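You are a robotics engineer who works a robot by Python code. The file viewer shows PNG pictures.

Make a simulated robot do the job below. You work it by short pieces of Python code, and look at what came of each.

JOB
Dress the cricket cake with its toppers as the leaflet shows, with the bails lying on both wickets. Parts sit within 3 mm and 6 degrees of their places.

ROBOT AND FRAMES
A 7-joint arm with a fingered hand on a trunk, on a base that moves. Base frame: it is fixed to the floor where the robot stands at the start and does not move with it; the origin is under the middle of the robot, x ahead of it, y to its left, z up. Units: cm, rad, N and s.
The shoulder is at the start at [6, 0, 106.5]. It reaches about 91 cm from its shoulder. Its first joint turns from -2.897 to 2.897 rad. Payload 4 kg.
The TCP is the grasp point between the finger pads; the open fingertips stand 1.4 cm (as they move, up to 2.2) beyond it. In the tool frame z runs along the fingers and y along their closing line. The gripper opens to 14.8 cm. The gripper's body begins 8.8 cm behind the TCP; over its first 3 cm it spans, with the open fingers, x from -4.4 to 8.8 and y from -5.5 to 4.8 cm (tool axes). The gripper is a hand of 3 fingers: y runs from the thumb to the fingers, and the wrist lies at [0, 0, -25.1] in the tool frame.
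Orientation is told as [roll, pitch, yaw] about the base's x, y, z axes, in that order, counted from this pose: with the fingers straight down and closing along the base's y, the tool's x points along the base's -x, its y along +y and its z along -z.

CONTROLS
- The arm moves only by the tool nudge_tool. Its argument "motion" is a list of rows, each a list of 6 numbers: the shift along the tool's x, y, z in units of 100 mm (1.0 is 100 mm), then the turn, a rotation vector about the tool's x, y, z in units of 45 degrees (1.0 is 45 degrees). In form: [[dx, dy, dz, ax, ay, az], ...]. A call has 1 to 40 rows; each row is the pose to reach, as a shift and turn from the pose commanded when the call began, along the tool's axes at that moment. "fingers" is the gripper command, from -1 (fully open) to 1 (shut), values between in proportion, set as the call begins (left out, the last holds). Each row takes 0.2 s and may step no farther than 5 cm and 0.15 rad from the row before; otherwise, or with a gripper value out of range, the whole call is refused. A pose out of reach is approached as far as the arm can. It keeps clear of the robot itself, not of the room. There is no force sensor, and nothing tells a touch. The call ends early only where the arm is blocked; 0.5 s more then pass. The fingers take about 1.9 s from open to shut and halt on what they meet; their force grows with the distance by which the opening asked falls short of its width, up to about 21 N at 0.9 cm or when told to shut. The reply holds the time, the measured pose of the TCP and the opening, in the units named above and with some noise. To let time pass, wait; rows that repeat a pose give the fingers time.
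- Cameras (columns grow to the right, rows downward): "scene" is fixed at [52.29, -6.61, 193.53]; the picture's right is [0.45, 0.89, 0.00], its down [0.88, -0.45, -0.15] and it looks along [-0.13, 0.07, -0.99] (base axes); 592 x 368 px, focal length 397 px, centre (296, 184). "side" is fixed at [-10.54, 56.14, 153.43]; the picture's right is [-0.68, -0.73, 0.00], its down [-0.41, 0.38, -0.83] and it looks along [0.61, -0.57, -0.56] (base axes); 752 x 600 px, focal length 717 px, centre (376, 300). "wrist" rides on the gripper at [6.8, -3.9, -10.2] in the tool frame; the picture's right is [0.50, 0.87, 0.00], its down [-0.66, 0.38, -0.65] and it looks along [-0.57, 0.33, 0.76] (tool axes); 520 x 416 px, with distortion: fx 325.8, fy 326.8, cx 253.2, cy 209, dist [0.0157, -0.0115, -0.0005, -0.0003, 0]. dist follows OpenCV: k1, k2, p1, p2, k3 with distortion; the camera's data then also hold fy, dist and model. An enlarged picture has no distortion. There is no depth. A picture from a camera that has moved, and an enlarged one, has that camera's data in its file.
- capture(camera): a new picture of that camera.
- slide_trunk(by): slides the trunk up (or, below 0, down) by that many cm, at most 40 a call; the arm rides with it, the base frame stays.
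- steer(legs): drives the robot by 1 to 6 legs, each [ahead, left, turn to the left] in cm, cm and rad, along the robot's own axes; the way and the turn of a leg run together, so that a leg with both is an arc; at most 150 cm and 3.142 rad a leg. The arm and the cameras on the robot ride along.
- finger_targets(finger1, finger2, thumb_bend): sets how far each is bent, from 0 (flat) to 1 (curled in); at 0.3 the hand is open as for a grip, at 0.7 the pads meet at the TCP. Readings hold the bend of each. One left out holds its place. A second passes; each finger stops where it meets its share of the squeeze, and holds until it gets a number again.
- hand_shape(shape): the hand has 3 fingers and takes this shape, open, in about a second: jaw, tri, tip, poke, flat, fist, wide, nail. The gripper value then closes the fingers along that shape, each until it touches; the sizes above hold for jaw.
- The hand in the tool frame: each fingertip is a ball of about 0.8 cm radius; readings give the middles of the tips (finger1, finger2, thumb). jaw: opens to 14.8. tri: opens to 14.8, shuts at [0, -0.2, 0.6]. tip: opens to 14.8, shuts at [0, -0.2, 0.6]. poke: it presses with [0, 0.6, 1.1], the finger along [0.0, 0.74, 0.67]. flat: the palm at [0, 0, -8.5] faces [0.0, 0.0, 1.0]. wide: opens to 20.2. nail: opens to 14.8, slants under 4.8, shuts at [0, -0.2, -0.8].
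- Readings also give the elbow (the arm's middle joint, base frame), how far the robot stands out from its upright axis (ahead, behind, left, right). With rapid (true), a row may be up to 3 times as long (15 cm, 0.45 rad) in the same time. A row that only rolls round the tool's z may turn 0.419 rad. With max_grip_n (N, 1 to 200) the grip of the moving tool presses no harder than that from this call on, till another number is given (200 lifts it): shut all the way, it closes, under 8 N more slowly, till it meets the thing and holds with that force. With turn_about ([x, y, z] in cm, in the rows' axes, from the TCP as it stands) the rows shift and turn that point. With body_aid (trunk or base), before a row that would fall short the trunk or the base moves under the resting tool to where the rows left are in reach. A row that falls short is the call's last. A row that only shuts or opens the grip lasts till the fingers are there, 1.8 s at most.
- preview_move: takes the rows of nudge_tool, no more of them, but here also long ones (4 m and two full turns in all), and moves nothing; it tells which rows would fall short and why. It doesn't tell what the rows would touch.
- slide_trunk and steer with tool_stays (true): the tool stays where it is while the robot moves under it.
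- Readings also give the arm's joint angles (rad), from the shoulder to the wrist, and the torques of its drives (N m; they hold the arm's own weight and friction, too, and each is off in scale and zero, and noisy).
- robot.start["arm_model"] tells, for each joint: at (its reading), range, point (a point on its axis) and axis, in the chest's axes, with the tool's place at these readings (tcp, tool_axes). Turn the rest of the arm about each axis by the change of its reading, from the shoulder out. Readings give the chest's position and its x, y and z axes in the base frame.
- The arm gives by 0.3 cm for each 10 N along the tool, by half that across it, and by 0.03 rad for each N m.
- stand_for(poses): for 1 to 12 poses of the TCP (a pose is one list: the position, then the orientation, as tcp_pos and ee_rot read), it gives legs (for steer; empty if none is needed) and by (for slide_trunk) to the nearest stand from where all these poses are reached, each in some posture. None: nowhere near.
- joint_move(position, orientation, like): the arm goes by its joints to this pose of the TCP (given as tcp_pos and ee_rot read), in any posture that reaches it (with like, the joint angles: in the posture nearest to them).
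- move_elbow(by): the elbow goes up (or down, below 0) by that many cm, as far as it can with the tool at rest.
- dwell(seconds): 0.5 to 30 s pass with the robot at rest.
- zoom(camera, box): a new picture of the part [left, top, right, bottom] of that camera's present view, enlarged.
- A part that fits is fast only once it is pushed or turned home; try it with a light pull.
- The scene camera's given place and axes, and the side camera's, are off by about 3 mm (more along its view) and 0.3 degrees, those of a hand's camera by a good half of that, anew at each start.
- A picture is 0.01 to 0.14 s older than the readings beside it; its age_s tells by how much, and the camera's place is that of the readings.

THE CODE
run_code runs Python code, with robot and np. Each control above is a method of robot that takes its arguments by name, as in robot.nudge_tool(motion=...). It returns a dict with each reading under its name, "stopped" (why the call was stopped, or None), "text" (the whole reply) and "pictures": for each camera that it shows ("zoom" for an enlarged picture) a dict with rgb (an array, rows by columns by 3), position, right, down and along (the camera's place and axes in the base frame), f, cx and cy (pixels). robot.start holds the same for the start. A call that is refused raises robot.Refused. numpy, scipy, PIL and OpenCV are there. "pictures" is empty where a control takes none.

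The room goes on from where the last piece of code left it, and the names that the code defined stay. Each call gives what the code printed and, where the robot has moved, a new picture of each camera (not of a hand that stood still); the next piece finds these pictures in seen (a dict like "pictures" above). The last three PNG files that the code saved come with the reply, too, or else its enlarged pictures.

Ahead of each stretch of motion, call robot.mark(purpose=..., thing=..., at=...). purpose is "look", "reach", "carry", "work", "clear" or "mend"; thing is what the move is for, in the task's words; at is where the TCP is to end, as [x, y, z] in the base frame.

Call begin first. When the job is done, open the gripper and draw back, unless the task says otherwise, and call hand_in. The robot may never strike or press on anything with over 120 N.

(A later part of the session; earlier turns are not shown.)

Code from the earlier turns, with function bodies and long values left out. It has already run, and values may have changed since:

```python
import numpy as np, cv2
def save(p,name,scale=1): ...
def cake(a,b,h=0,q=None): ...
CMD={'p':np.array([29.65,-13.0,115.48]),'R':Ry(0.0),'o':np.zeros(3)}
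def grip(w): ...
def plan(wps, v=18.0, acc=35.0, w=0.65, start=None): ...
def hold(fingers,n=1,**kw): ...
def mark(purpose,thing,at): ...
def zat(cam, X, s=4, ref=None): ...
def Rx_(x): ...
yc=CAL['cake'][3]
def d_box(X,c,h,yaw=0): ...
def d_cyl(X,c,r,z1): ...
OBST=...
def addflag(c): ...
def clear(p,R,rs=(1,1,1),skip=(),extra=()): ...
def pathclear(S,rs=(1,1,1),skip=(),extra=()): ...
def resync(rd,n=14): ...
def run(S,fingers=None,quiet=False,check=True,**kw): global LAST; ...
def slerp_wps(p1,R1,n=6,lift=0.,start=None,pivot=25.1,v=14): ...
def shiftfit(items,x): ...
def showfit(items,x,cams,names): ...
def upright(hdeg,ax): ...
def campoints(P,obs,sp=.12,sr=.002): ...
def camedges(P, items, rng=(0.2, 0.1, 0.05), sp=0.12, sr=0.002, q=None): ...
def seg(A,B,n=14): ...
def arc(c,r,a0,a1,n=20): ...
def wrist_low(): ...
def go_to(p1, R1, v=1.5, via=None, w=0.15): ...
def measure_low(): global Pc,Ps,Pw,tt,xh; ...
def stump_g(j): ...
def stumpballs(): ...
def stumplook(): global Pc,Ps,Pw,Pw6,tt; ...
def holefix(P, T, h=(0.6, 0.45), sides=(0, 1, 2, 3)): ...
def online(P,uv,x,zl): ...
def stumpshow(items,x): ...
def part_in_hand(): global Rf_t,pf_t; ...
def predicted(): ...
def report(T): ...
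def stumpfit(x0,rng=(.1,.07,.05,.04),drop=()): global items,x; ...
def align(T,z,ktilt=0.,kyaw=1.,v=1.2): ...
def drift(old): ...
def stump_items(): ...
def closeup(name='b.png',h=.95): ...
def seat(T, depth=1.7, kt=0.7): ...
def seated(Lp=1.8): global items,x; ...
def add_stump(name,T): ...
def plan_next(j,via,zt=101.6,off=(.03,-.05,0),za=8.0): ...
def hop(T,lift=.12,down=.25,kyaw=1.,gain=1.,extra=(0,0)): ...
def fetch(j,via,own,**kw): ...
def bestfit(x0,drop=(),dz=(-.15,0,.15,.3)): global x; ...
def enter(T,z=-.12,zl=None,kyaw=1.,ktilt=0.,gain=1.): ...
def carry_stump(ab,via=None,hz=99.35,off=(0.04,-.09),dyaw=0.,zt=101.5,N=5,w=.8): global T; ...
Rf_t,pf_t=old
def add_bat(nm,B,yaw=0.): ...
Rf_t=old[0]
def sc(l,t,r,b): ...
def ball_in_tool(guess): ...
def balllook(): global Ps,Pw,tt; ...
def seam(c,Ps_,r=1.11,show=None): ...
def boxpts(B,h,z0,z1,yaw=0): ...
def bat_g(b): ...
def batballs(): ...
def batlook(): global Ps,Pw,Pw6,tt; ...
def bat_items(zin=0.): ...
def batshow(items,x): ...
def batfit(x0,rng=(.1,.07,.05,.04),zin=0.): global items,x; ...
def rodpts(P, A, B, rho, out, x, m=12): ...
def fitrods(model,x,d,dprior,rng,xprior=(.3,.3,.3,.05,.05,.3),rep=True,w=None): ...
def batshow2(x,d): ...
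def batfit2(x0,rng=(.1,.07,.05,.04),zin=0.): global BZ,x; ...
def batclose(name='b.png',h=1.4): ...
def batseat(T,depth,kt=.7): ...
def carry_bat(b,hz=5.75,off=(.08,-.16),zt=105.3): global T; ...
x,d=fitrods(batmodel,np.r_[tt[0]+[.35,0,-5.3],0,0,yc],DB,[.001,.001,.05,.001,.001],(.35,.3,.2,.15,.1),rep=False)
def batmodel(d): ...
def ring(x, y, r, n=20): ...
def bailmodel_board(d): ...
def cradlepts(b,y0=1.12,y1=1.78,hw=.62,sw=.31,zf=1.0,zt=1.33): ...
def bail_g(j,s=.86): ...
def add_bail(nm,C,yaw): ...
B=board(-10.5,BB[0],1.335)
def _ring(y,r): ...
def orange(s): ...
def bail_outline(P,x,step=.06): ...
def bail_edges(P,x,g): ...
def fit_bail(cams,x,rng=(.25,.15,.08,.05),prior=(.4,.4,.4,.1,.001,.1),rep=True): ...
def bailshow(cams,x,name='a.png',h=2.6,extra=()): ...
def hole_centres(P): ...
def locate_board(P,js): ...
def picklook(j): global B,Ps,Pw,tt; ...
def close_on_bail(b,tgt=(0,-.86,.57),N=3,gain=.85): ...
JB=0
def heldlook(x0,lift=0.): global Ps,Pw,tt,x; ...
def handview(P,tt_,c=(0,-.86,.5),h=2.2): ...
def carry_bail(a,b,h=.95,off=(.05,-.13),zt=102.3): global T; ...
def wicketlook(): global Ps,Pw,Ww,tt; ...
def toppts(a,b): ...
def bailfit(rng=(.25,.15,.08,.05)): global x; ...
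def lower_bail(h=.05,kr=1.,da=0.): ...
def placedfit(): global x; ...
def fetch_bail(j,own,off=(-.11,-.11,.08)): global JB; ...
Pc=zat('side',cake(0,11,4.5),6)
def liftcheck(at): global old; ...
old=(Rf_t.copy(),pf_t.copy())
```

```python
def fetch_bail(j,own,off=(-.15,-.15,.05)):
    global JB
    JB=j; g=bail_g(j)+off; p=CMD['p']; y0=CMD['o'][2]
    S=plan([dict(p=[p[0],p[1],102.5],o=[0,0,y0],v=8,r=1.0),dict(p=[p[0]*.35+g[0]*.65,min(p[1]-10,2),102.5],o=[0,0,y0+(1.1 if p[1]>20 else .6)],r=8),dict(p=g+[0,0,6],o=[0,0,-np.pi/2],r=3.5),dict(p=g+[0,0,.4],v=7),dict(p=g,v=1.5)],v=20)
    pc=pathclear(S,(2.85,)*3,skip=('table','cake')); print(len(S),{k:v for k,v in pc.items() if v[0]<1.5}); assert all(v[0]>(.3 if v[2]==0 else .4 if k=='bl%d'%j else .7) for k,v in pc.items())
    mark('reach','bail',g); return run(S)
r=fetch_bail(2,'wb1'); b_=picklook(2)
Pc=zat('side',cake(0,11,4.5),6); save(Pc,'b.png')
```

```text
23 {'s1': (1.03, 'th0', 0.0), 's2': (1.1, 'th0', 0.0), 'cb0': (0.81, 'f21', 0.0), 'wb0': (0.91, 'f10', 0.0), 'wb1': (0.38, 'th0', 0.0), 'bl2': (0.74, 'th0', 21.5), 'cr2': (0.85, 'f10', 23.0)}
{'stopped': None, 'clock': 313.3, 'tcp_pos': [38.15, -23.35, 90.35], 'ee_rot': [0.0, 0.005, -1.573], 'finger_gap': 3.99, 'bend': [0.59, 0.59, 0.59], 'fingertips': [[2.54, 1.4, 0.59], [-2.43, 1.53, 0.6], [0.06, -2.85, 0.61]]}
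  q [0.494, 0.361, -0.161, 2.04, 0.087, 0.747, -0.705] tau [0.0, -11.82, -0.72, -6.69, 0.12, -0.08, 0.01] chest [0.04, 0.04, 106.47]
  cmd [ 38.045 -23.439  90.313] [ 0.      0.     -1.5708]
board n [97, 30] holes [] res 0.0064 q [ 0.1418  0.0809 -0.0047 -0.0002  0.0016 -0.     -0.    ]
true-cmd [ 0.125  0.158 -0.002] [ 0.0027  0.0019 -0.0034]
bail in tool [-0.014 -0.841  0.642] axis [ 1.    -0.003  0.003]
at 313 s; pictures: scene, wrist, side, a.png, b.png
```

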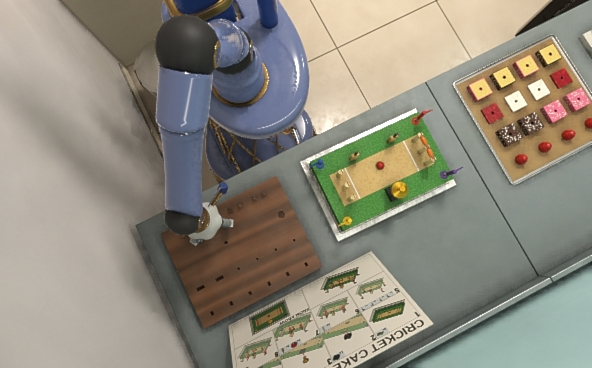

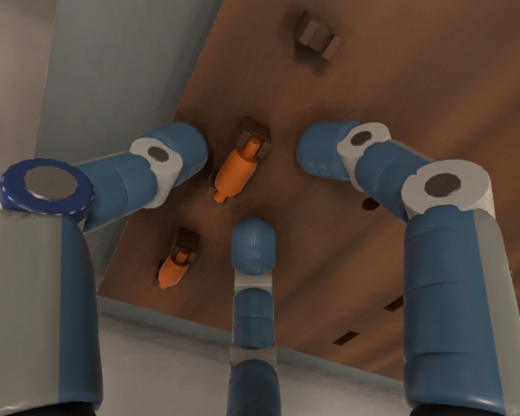

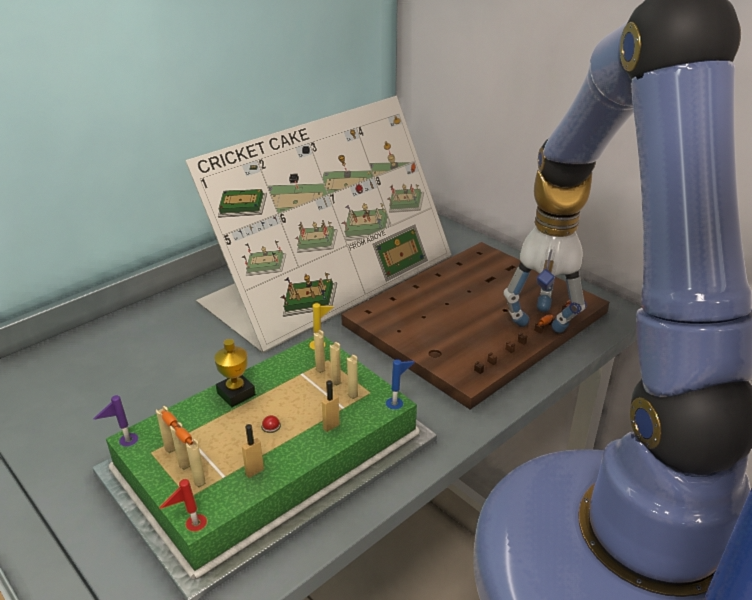

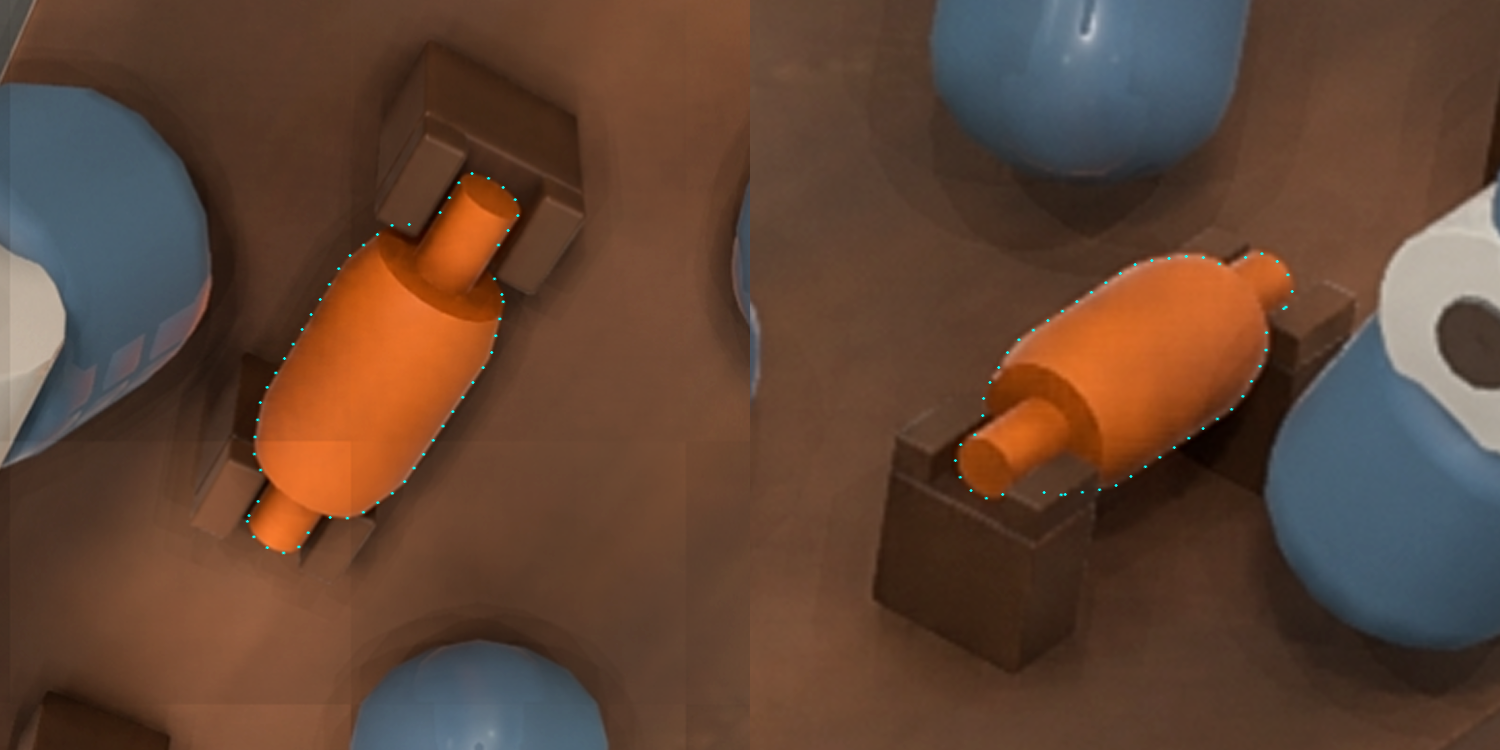

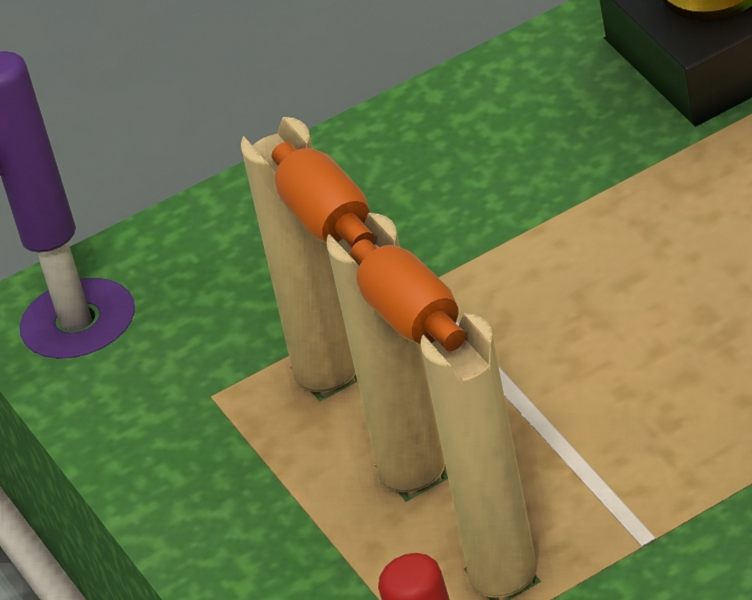

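```python
mark('reach','bail',CMD['p']); r=hold(1.0,1,max_grip_n=3)
if max(np.hypot(*r['fingertips'][i][:2]) for i in(0,1))>.8: r=hold(1.0,1)
heldlook(np.r_[B+[.06,0,.03],0,0,0],1)
assert abs(pf_t[0])<.35 and abs(pf_t[2]-.58)<.25 and r['fingertips'][2][1]>-2.3
liftcheck(cake(1.7,-11-.86,6.5))
```

```text
{'stopped': None, 'clock': 315.0, 'tcp_pos': [38.16, -23.35, 90.34], 'ee_rot': [0.0, 0.005, -1.573], 'finger_gap': 1.13, 'bend': [0.7, 0.7, 0.63], 'fingertips': [[0.64, 0.41, 0.63], [-0.66, 0.33, 0.66], [0.0, -2.05, 0.61]]}
  q [0.494, 0.361, -0.161, 2.04, 0.087, 0.747, -0.705] tau [0.04, -12.06, -0.99, -5.88, -0.01, 0.0, 0.01] chest [0.05, 0.04, 106.47]
  cmd [ 38.045 -23.439  90.313] [ 0.      0.     -1.5708]
board n [30] holes [0.    0.005] res 0.0069 q [ 0.1639  0.0715 -0.0066 -0.001   0.0012  0.0016 -0.0058]
true-cmd [ 0.15   0.178 -0.011] [ 0.0025  0.0009 -0.005 ]
bail n [71, 35] res 0.0105
bail on board [-0.024 -0.074  0.029] axis [0.001 1.    0.01 ] in tool [-0.109 -0.89   0.603] [ 1.    -0.004 -0.007]
board n [32] holes [-0.002 -0.009  0.004  0.009] res 0.0085 q [ 0.0306 -0.075  -0.0404  0.      0.0001 -0.0001 -0.0058]
true-cmd [ 0.108  0.196 -0.066] [ 0.0049  0.0006 -0.004 ]
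bail n [75, 47] res 0.0056
bail on board [-0.022 -0.131  0.707] axis [0.037 0.999 0.005] in tool [-0.185 -0.847  0.669] [ 0.999  0.033 -0.   ]
in-hand drift: tip [-0.076  0.043  0.066] rot [ 0.0003 -0.0071  0.0375] axis [-0.    -0.001 -1.   ] gap 1.12 [[0.64, 0.41, 0.63], [-0.69, 0.42, 0.55], [0.01, -1.98, 0.69]] 316.1
at 316 s; pictures: scene, wrist, side, a.png, b.png
```

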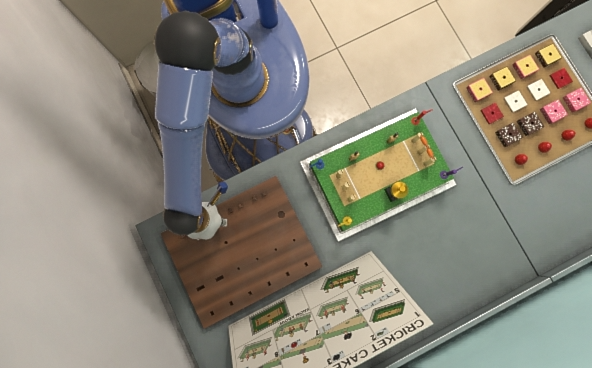

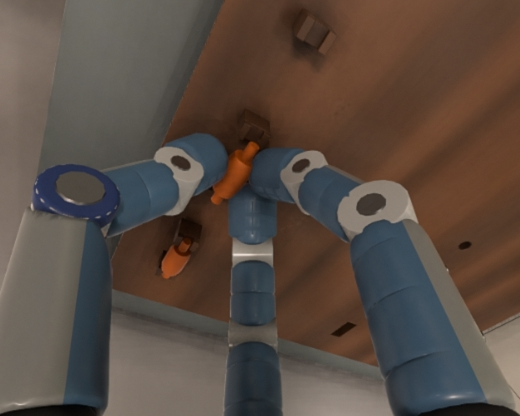

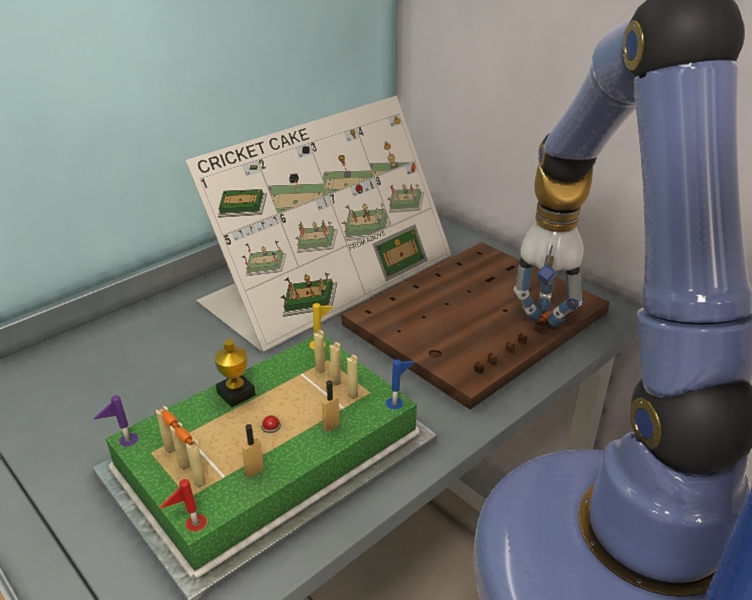

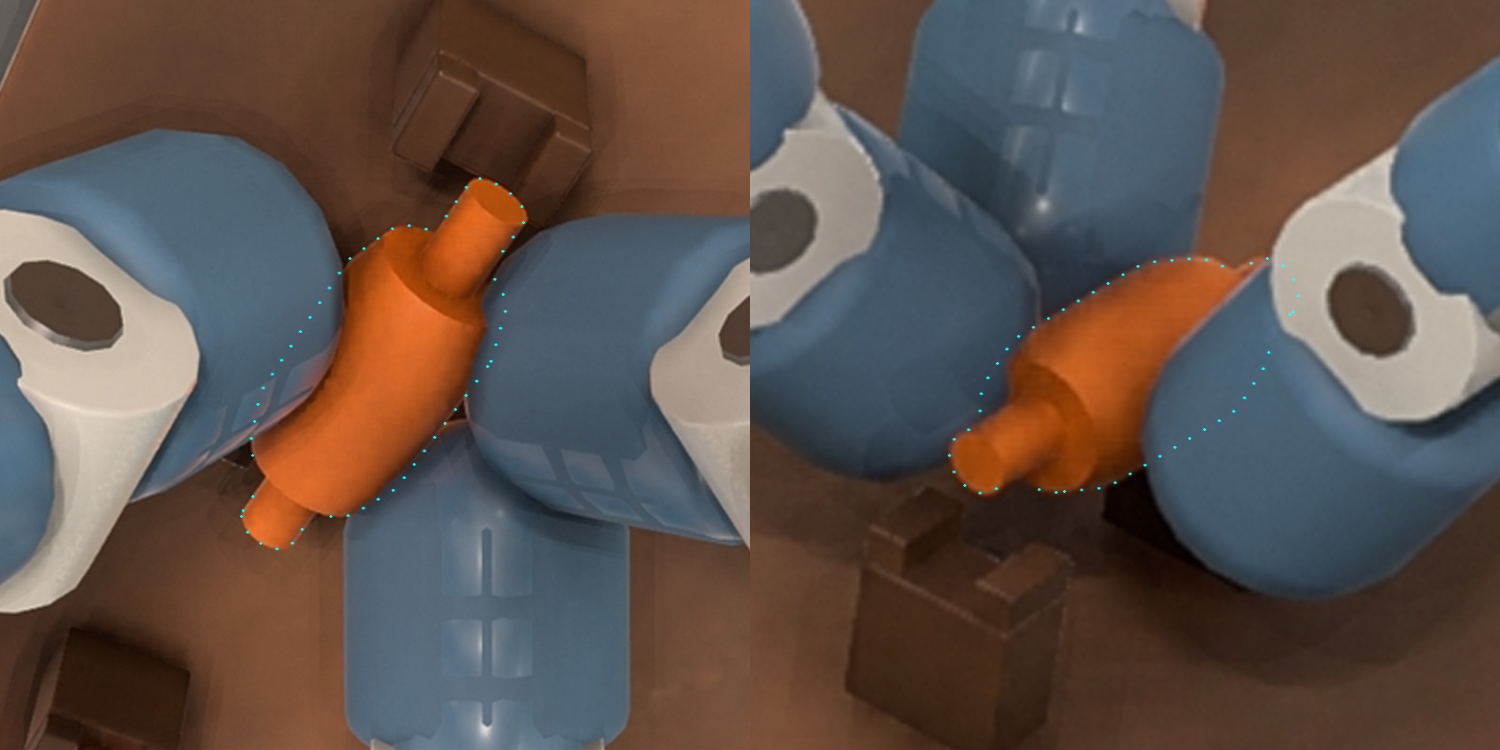

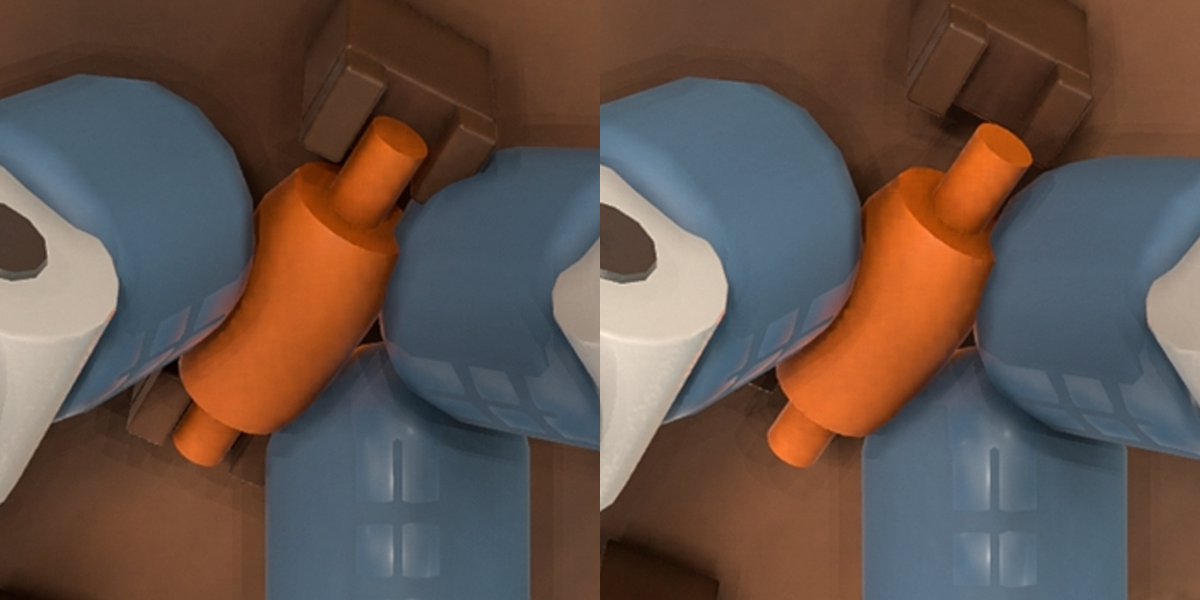

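```python
OBST.pop('bl2')
r=carry_bail(1.7,-11,off=(-.08,-.14))
old=(Rf_t.copy(),pf_t.copy()); wicketlook(); e=bailfit(); drift(old)
```

```text
axis at target [1. 0. 0.]
20 {'bl3': (2.98, 'f21', 0.0), 'cr3': (2.85, 'f21', 0.0), 's4': (0.17, 'bail', 20.0), 's3': (0.26, 'bail', 20.0), 's5': (2.76, 'bail', 20.0), 'yellow': (2.77, 'f11', 20.0)}
{'stopped': None, 'clock': 320.4, 'tcp_pos': [47.6, 10.24, 99.67], 'ee_rot': [-0.004, -0.003, -3.137], 'finger_gap': 1.12, 'bend': [0.7, 0.7, 0.64], 'fingertips': [[0.64, 0.41, 0.63], [-0.69, 0.42, 0.55], [0.01, -1.98, 0.69]]}
  q [-0.237, 0.286, 0.003, 1.81, 0.005, 1.049, 1.805] tau [0.13, -12.89, -0.24, -7.46, 0.09, -0.14, -0.02] chest [0.05, 0.05, 106.47]
  cmd [47.491 10.232 99.705] [ 0.      0.     -3.1378]
locate n 136 med err 0.009 q [ 0.1997 -0.0931  0.0094 -0.006  -0.004  -0.0014]
true-cmd [ 0.141  0.185 -0.093] [ 0.0061  0.0096 -0.0014]
bail n [70, 64] res 0.0109
bail error [0.086 0.052 0.911] axis [1.     0.0062 0.0009]
in-hand drift: tip [ 0.031  0.    -0.047] rot [-0.0004  0.0105 -0.0076] axis [-0.011 -0.001 -1.   ] gap 1.12 [[0.64, 0.41, 0.63], [-0.69, 0.42, 0.55], [0.01, -1.98, 0.69]] 320.4
at 320 s; pictures: scene, wrist, side, a.png
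```

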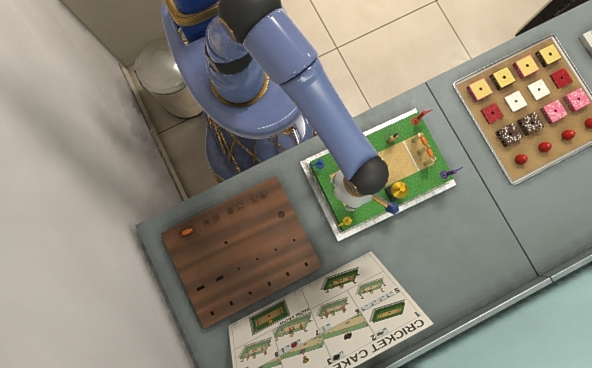

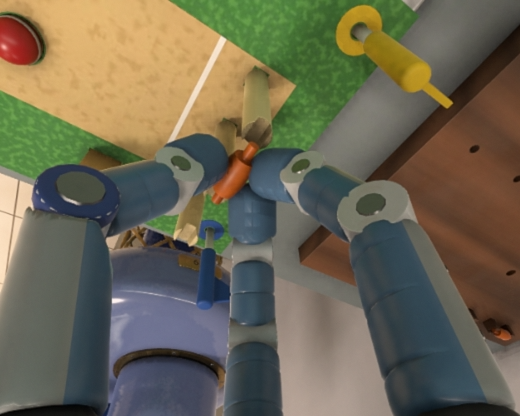

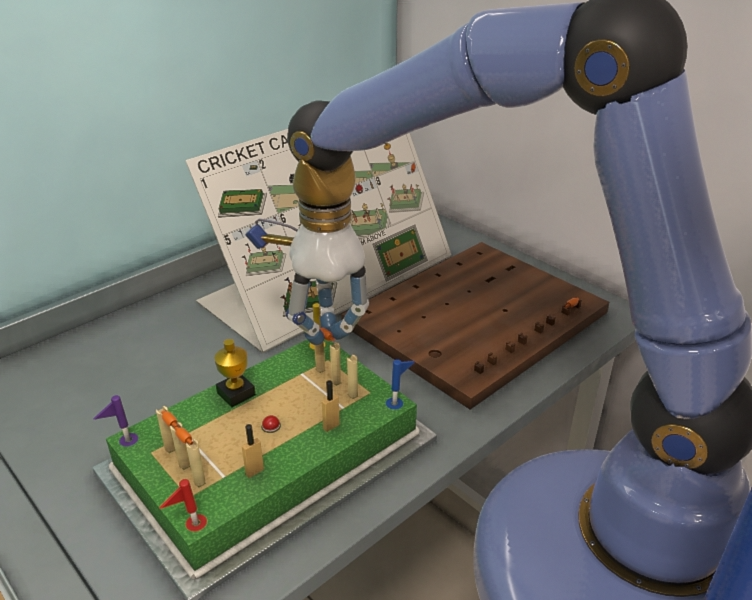

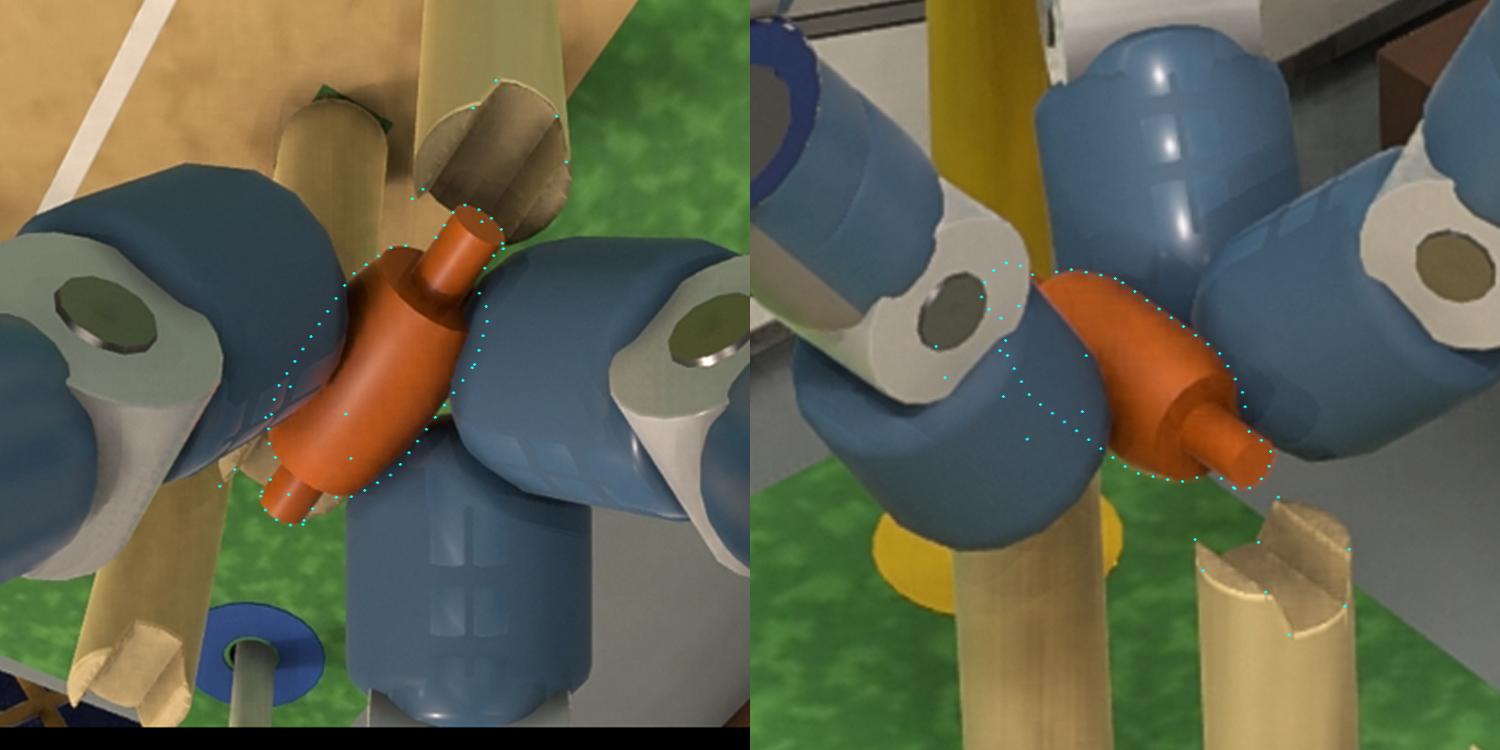

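```python
old=(Rf_t.copy(),pf_t.copy()); r=lower_bail(.04,da=.03)
wicketlook(); e=bailfit(); drift(old)
```

```text
locate n 127 med err 0.0103 q [ 0.1094 -0.0445  0.0236 -0.0055 -0.0025 -0.0018]
true-cmd [ 0.171  0.145 -0.026] [ 0.0051  0.0082 -0.0007]
bail n [70, 59] res 0.011
bail error [ 0.05  -0.046  0.092] axis [1.     0.0049 0.0002]
in-hand drift: tip [-0.011  0.006  0.013] rot [ 0.0001 -0.0022  0.002 ] axis [-0.008 -0.001 -1.   ] gap 1.12 [[0.64, 0.41, 0.63], [-0.69, 0.42, 0.55], [0.01, -1.98, 0.69]] 321.7
at 322 s; pictures: scene, wrist, side, a.png
```

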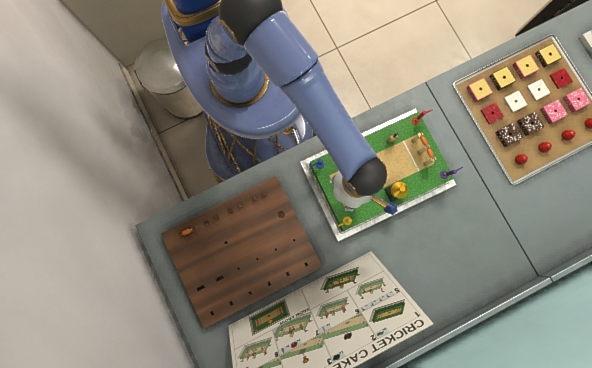

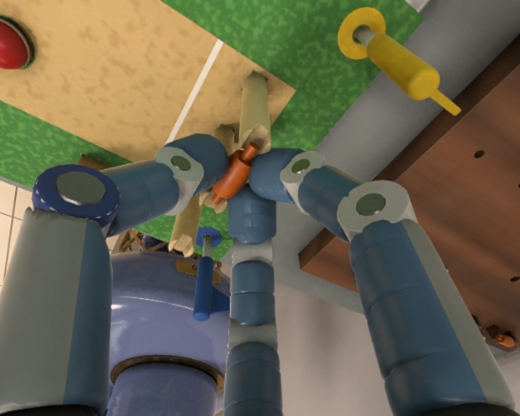

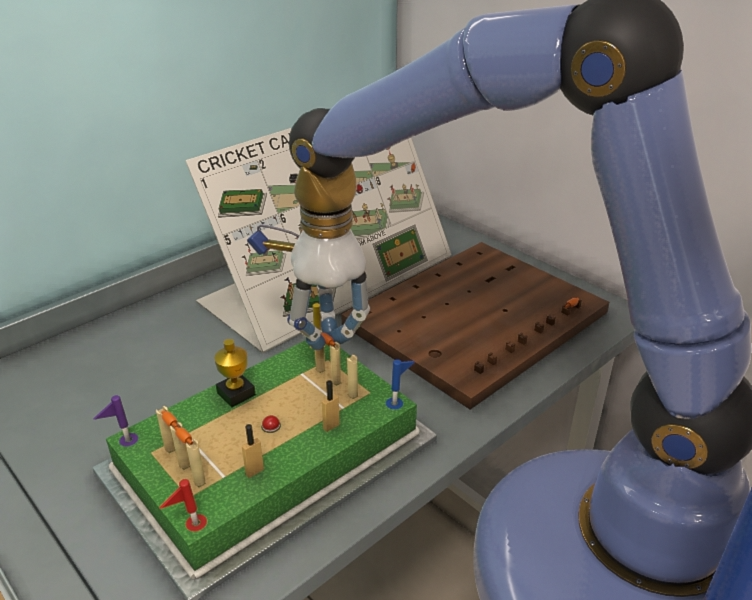

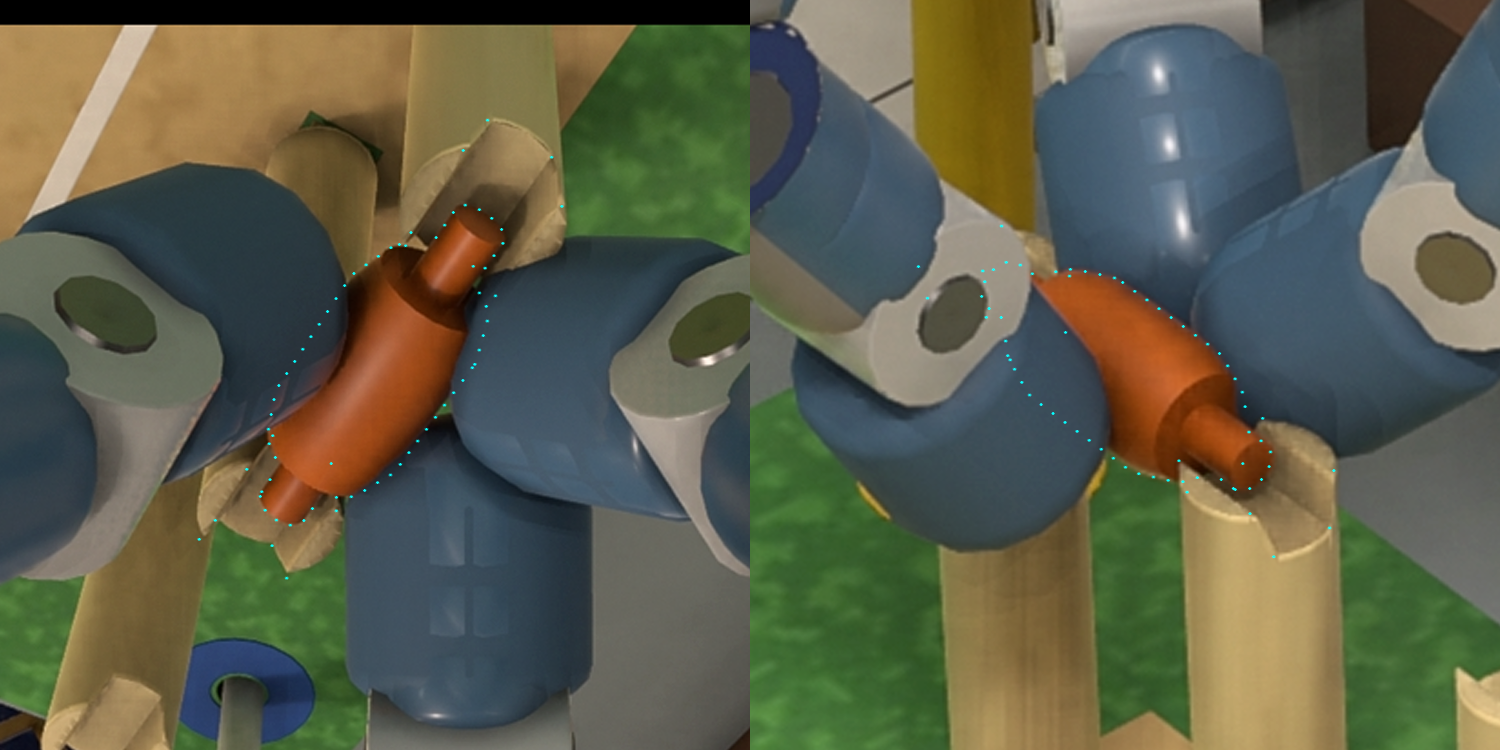

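```python
mark('clear','bail',CMD['p']+[0,0,3.5]); r=hold(grip(4.2),1); wicketlook(); e=placedfit(); print(r['text'][:400])
```

```text
{'stopped': None, 'clock': 323.3, 'tcp_pos': [47.44, 10.2, 98.91], 'ee_rot': [-0.007, -0.003, -3.136], 'finger_gap': 4.34, 'bend': [0.59, 0.59, 0.58], 'fingertips': [[2.46, 1.47, 0.57], [-2.49, 1.42, 0.55], [0.02, -3.05, 0.6]]}
  q [-0.236, 0.293, 0.002, 1.826, 0.005, 1.023, 1.801] tau [-0.09, -12.59, -0.38, -7.84, 0.06, -0.06, 0.01] chest [0.05, 0.05, 106.47]
  cmd [47.433 10.181 98.835] [ 0.      0.     -3.1378]
locate n 137 med err 0.0083 q [ 0.0807 -0.0488  0.0222 -0.0053 -0.0014 -0.001 ]
true-cmd [ 0.162  0.16  -0.021] [ 0.0041  0.0071 -0.0005]
bail n [101, 95] res 0.0081
bail error [ 0.072 -0.015 -0.   ] axis [ 0.9984  0.0567 -0.0069]
clock: 323.3
tcp_pos: [47.44, 10.2, 98.91]
ee_rot: [-0.007, -0.003, -3.136]
finger_gap: 4.34
shape: jaw
bend: [0.59, 0.59, 0.58]
fingertips: [[2.46, 1.47, 0.57], [-2.49, 1.42, 0.55], [0.02, -3.05, 0.6]]
joint angles: [-0.236, 0.293, 0.002, 1.826, 0.005, 1.023, 1.801]
joint torques: [-0.09, -12.59, -0.38, -7.84, 0.06, -0.06, 0.01]
elbow: [18.93, 3.23, 137.89]
joints allow a turn about the tool's z
at 323 s; pictures: scene, wrist, side, a.png
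```

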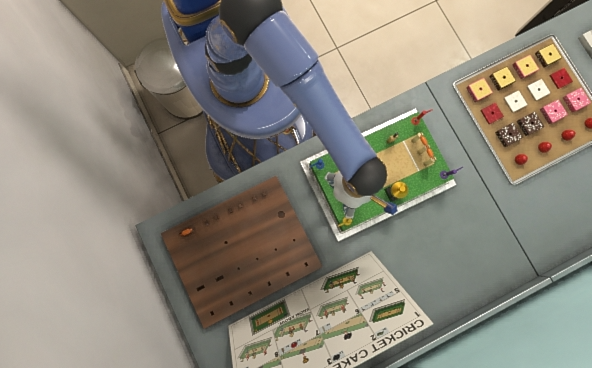

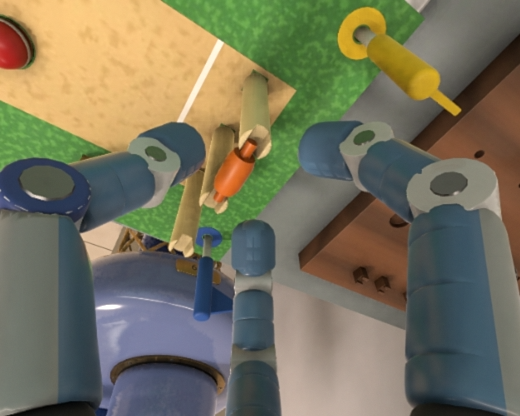

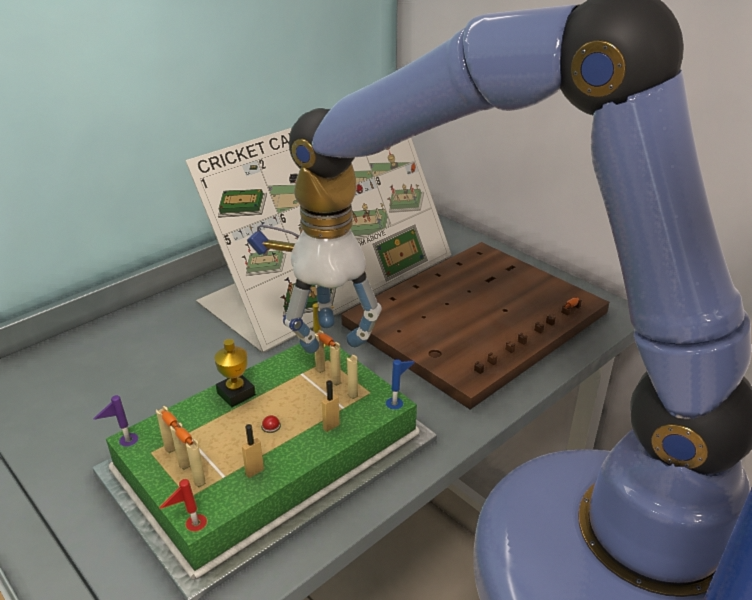

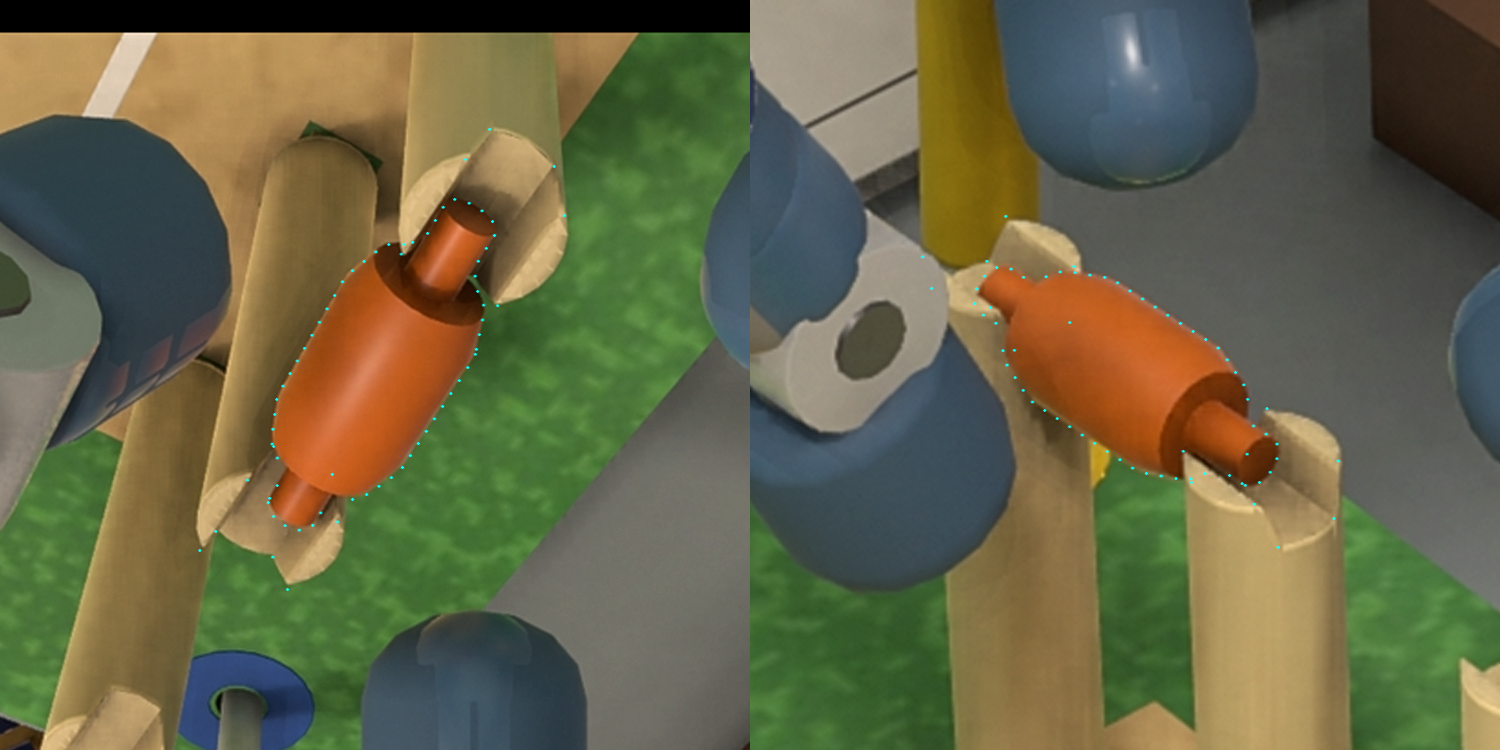

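```python
print(x, cake(1.7,-11,5.9))
add_bail('wb2',x[:3].copy(),yc+np.pi/2)
r=fetch_bail(3,'wb2'); b_=picklook(3); print(b_)
```

```text
[47.45392905 11.20055592 98.08556711 -0.00685588  0.00004362 -1.54321617] [47.38262166 11.21773924 98.08606683]
21 {'yellow': (1.06, 'f11', 0.0), 's3': (1.08, 'th0', 0.0), 's4': (1.06, 'th0', 0.0), 'wb2': (0.43, 'th0', 0.0), 'bl3': (0.74, 'th0', 19.5), 'cr3': (0.85, 'f10', 21.0)}
{'stopped': None, 'clock': 327.7, 'tcp_pos': [37.98, -30.39, 90.22], 'ee_rot': [0.002, 0.002, -1.57], 'finger_gap': 4.33, 'bend': [0.59, 0.59, 0.59], 'fingertips': [[2.46, 1.47, 0.57], [-2.49, 1.42, 0.55], [0.0, -2.89, 0.58]]}
  q [0.618, 0.468, -0.178, 1.871, 0.113, 0.813, -0.855] tau [-0.1, -14.73, -0.95, -6.36, 0.03, -0.04, 0.01] chest [0.05, 0.04, 106.48]
  cmd [ 38.057 -30.438  90.313] [ 0.      0.     -1.5708]
board n [95] holes [] res 0.0049 q [ 0.0114 -0.0489 -0.0493  0.0006 -0.0002  0.0004  0.0055]
true-cmd [0.084 0.215 0.04 ] [ 0.0032  0.0003 -0.0017]
bail in tool [-0.07  -0.801  0.683] axis [ 1.    -0.002  0.003]
[-0.07018233 -0.80142255  0.68274836]
at 328 s; pictures: scene, wrist, side, a.png
```

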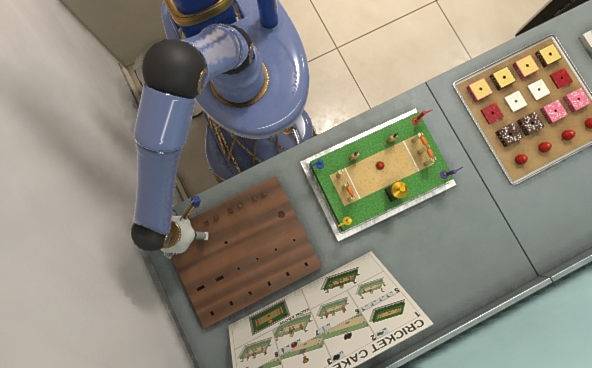

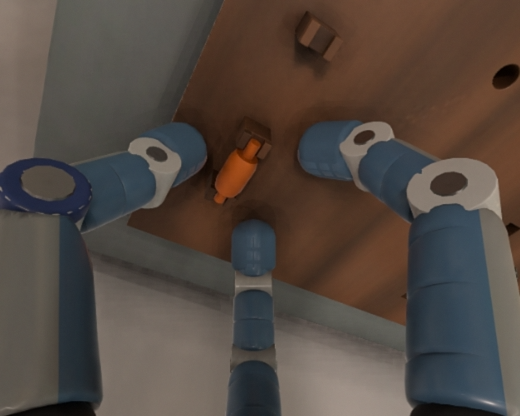

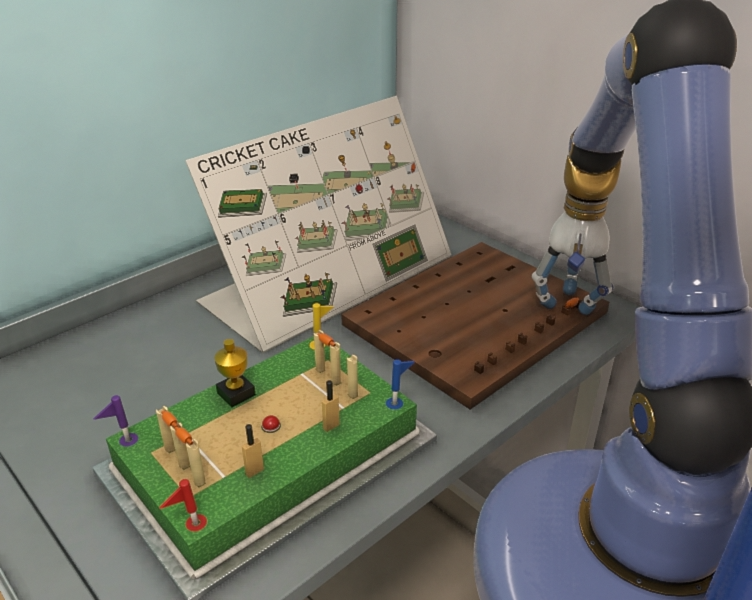

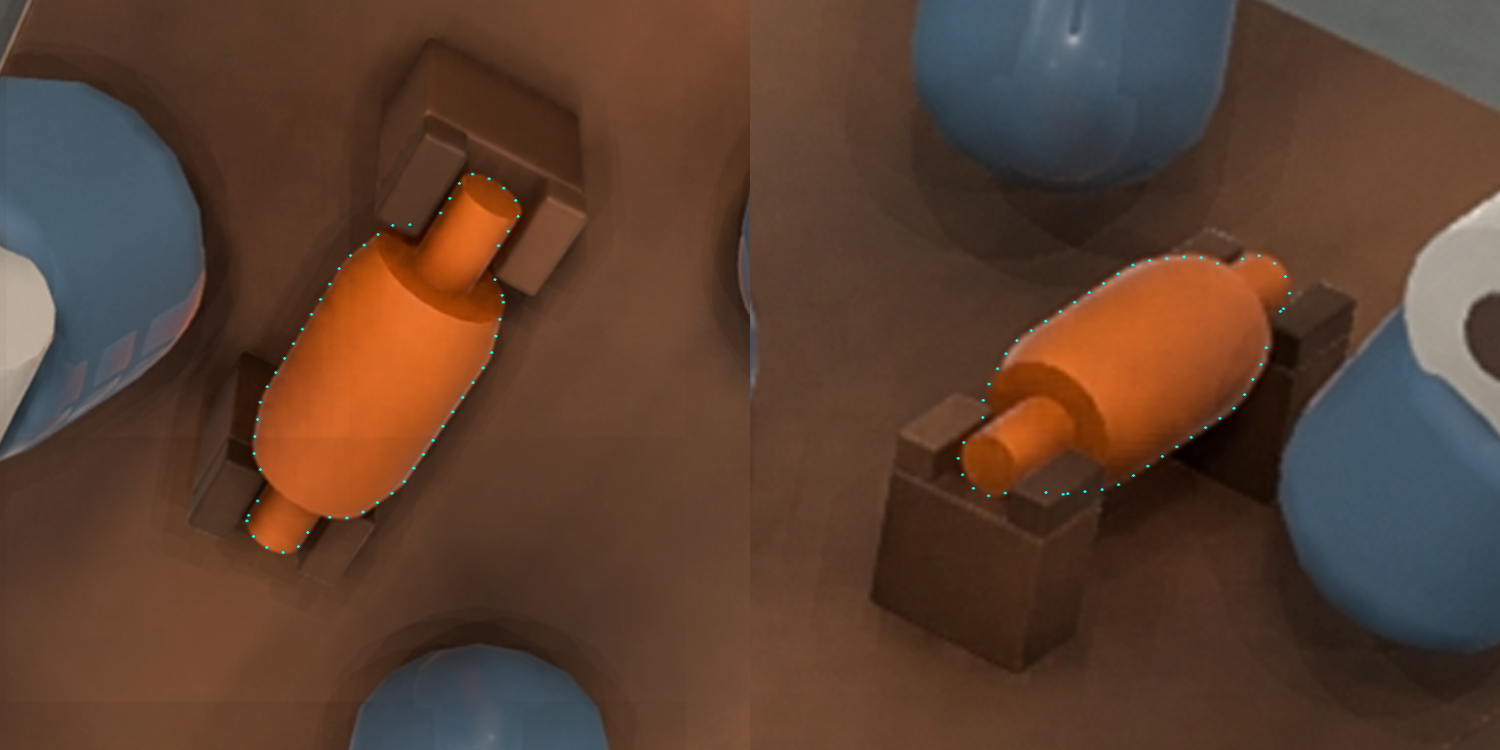

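```python
import inspect,dis
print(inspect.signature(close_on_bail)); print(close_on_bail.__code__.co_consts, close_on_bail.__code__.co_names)
dis.dis(close_on_bail)
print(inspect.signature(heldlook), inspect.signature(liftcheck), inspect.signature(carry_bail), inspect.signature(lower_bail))
print(B, JB)
```

```text
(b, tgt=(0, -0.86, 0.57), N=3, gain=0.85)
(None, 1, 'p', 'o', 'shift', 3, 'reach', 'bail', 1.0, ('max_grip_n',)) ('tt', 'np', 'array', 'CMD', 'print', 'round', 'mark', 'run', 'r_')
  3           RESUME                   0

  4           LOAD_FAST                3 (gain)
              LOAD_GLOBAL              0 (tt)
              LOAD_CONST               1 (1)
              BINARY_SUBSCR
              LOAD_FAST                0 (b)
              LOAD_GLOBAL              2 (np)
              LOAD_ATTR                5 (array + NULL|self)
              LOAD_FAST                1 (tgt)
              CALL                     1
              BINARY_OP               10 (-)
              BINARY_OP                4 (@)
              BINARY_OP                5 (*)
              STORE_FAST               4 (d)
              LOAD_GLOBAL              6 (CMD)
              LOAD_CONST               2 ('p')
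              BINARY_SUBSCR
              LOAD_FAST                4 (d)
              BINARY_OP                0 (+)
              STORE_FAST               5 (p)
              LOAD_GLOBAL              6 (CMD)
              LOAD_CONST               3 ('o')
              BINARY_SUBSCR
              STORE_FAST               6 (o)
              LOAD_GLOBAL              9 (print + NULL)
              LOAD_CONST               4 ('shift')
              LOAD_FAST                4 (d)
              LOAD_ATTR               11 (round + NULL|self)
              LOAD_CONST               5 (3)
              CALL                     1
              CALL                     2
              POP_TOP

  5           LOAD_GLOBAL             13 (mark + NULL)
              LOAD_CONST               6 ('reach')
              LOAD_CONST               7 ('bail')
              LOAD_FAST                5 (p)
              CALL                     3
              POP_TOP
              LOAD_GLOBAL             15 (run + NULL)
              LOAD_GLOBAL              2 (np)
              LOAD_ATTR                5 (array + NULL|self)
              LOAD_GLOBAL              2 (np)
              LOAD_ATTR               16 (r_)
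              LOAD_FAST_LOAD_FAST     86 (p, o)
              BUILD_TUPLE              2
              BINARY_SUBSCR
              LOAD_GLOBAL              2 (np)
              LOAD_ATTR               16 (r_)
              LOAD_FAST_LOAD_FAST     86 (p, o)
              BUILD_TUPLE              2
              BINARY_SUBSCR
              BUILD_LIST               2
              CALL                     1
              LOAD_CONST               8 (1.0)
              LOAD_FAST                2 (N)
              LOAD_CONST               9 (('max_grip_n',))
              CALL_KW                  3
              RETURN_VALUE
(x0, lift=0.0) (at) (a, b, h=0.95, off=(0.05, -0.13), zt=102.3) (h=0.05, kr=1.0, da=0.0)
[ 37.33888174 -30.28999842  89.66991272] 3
at 328 s; pictures: none, as the robot has not moved
```

```python
r=close_on_bail(b_)
heldlook(np.r_[B+[.06,0,.03],0,0,0],1)
```

```text
shift [ 0.05  -0.059 -0.096]
{'stopped': None, 'clock': 328.6, 'tcp_pos': [38.18, -30.49, 90.32], 'ee_rot': [0.002, 0.002, -1.571], 'finger_gap': 2.55, 'bend': [0.63, 0.63, 0.64], 'fingertips': [[1.77, 1.1, 0.63], [-1.87, 1.12, 0.58], [0.02, -2.1, 0.61]]}
  q [0.618, 0.471, -0.178, 1.869, 0.115, 0.812, -0.853] tau [-0.26, -14.88, -0.56, -7.05, 0.26, -0.3, -0.01] chest [0.03, 0.04, 106.48]
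  cmd [ 38.107 -30.498  90.217] [ 0.      0.     -1.5708]
true-cmd [ 0.011  0.157 -0.006] [ 0.0031 -0.003  -0.0018]
bail n [74, 23] res 0.011
bail on board [-0.151  0.075  0.191] axis [-0.026  0.998  0.055] in tool [ 0.123 -0.932  0.347] [ 0.998 -0.028 -0.052]
at 329 s; pictures: scene, wrist, side, a.png
```

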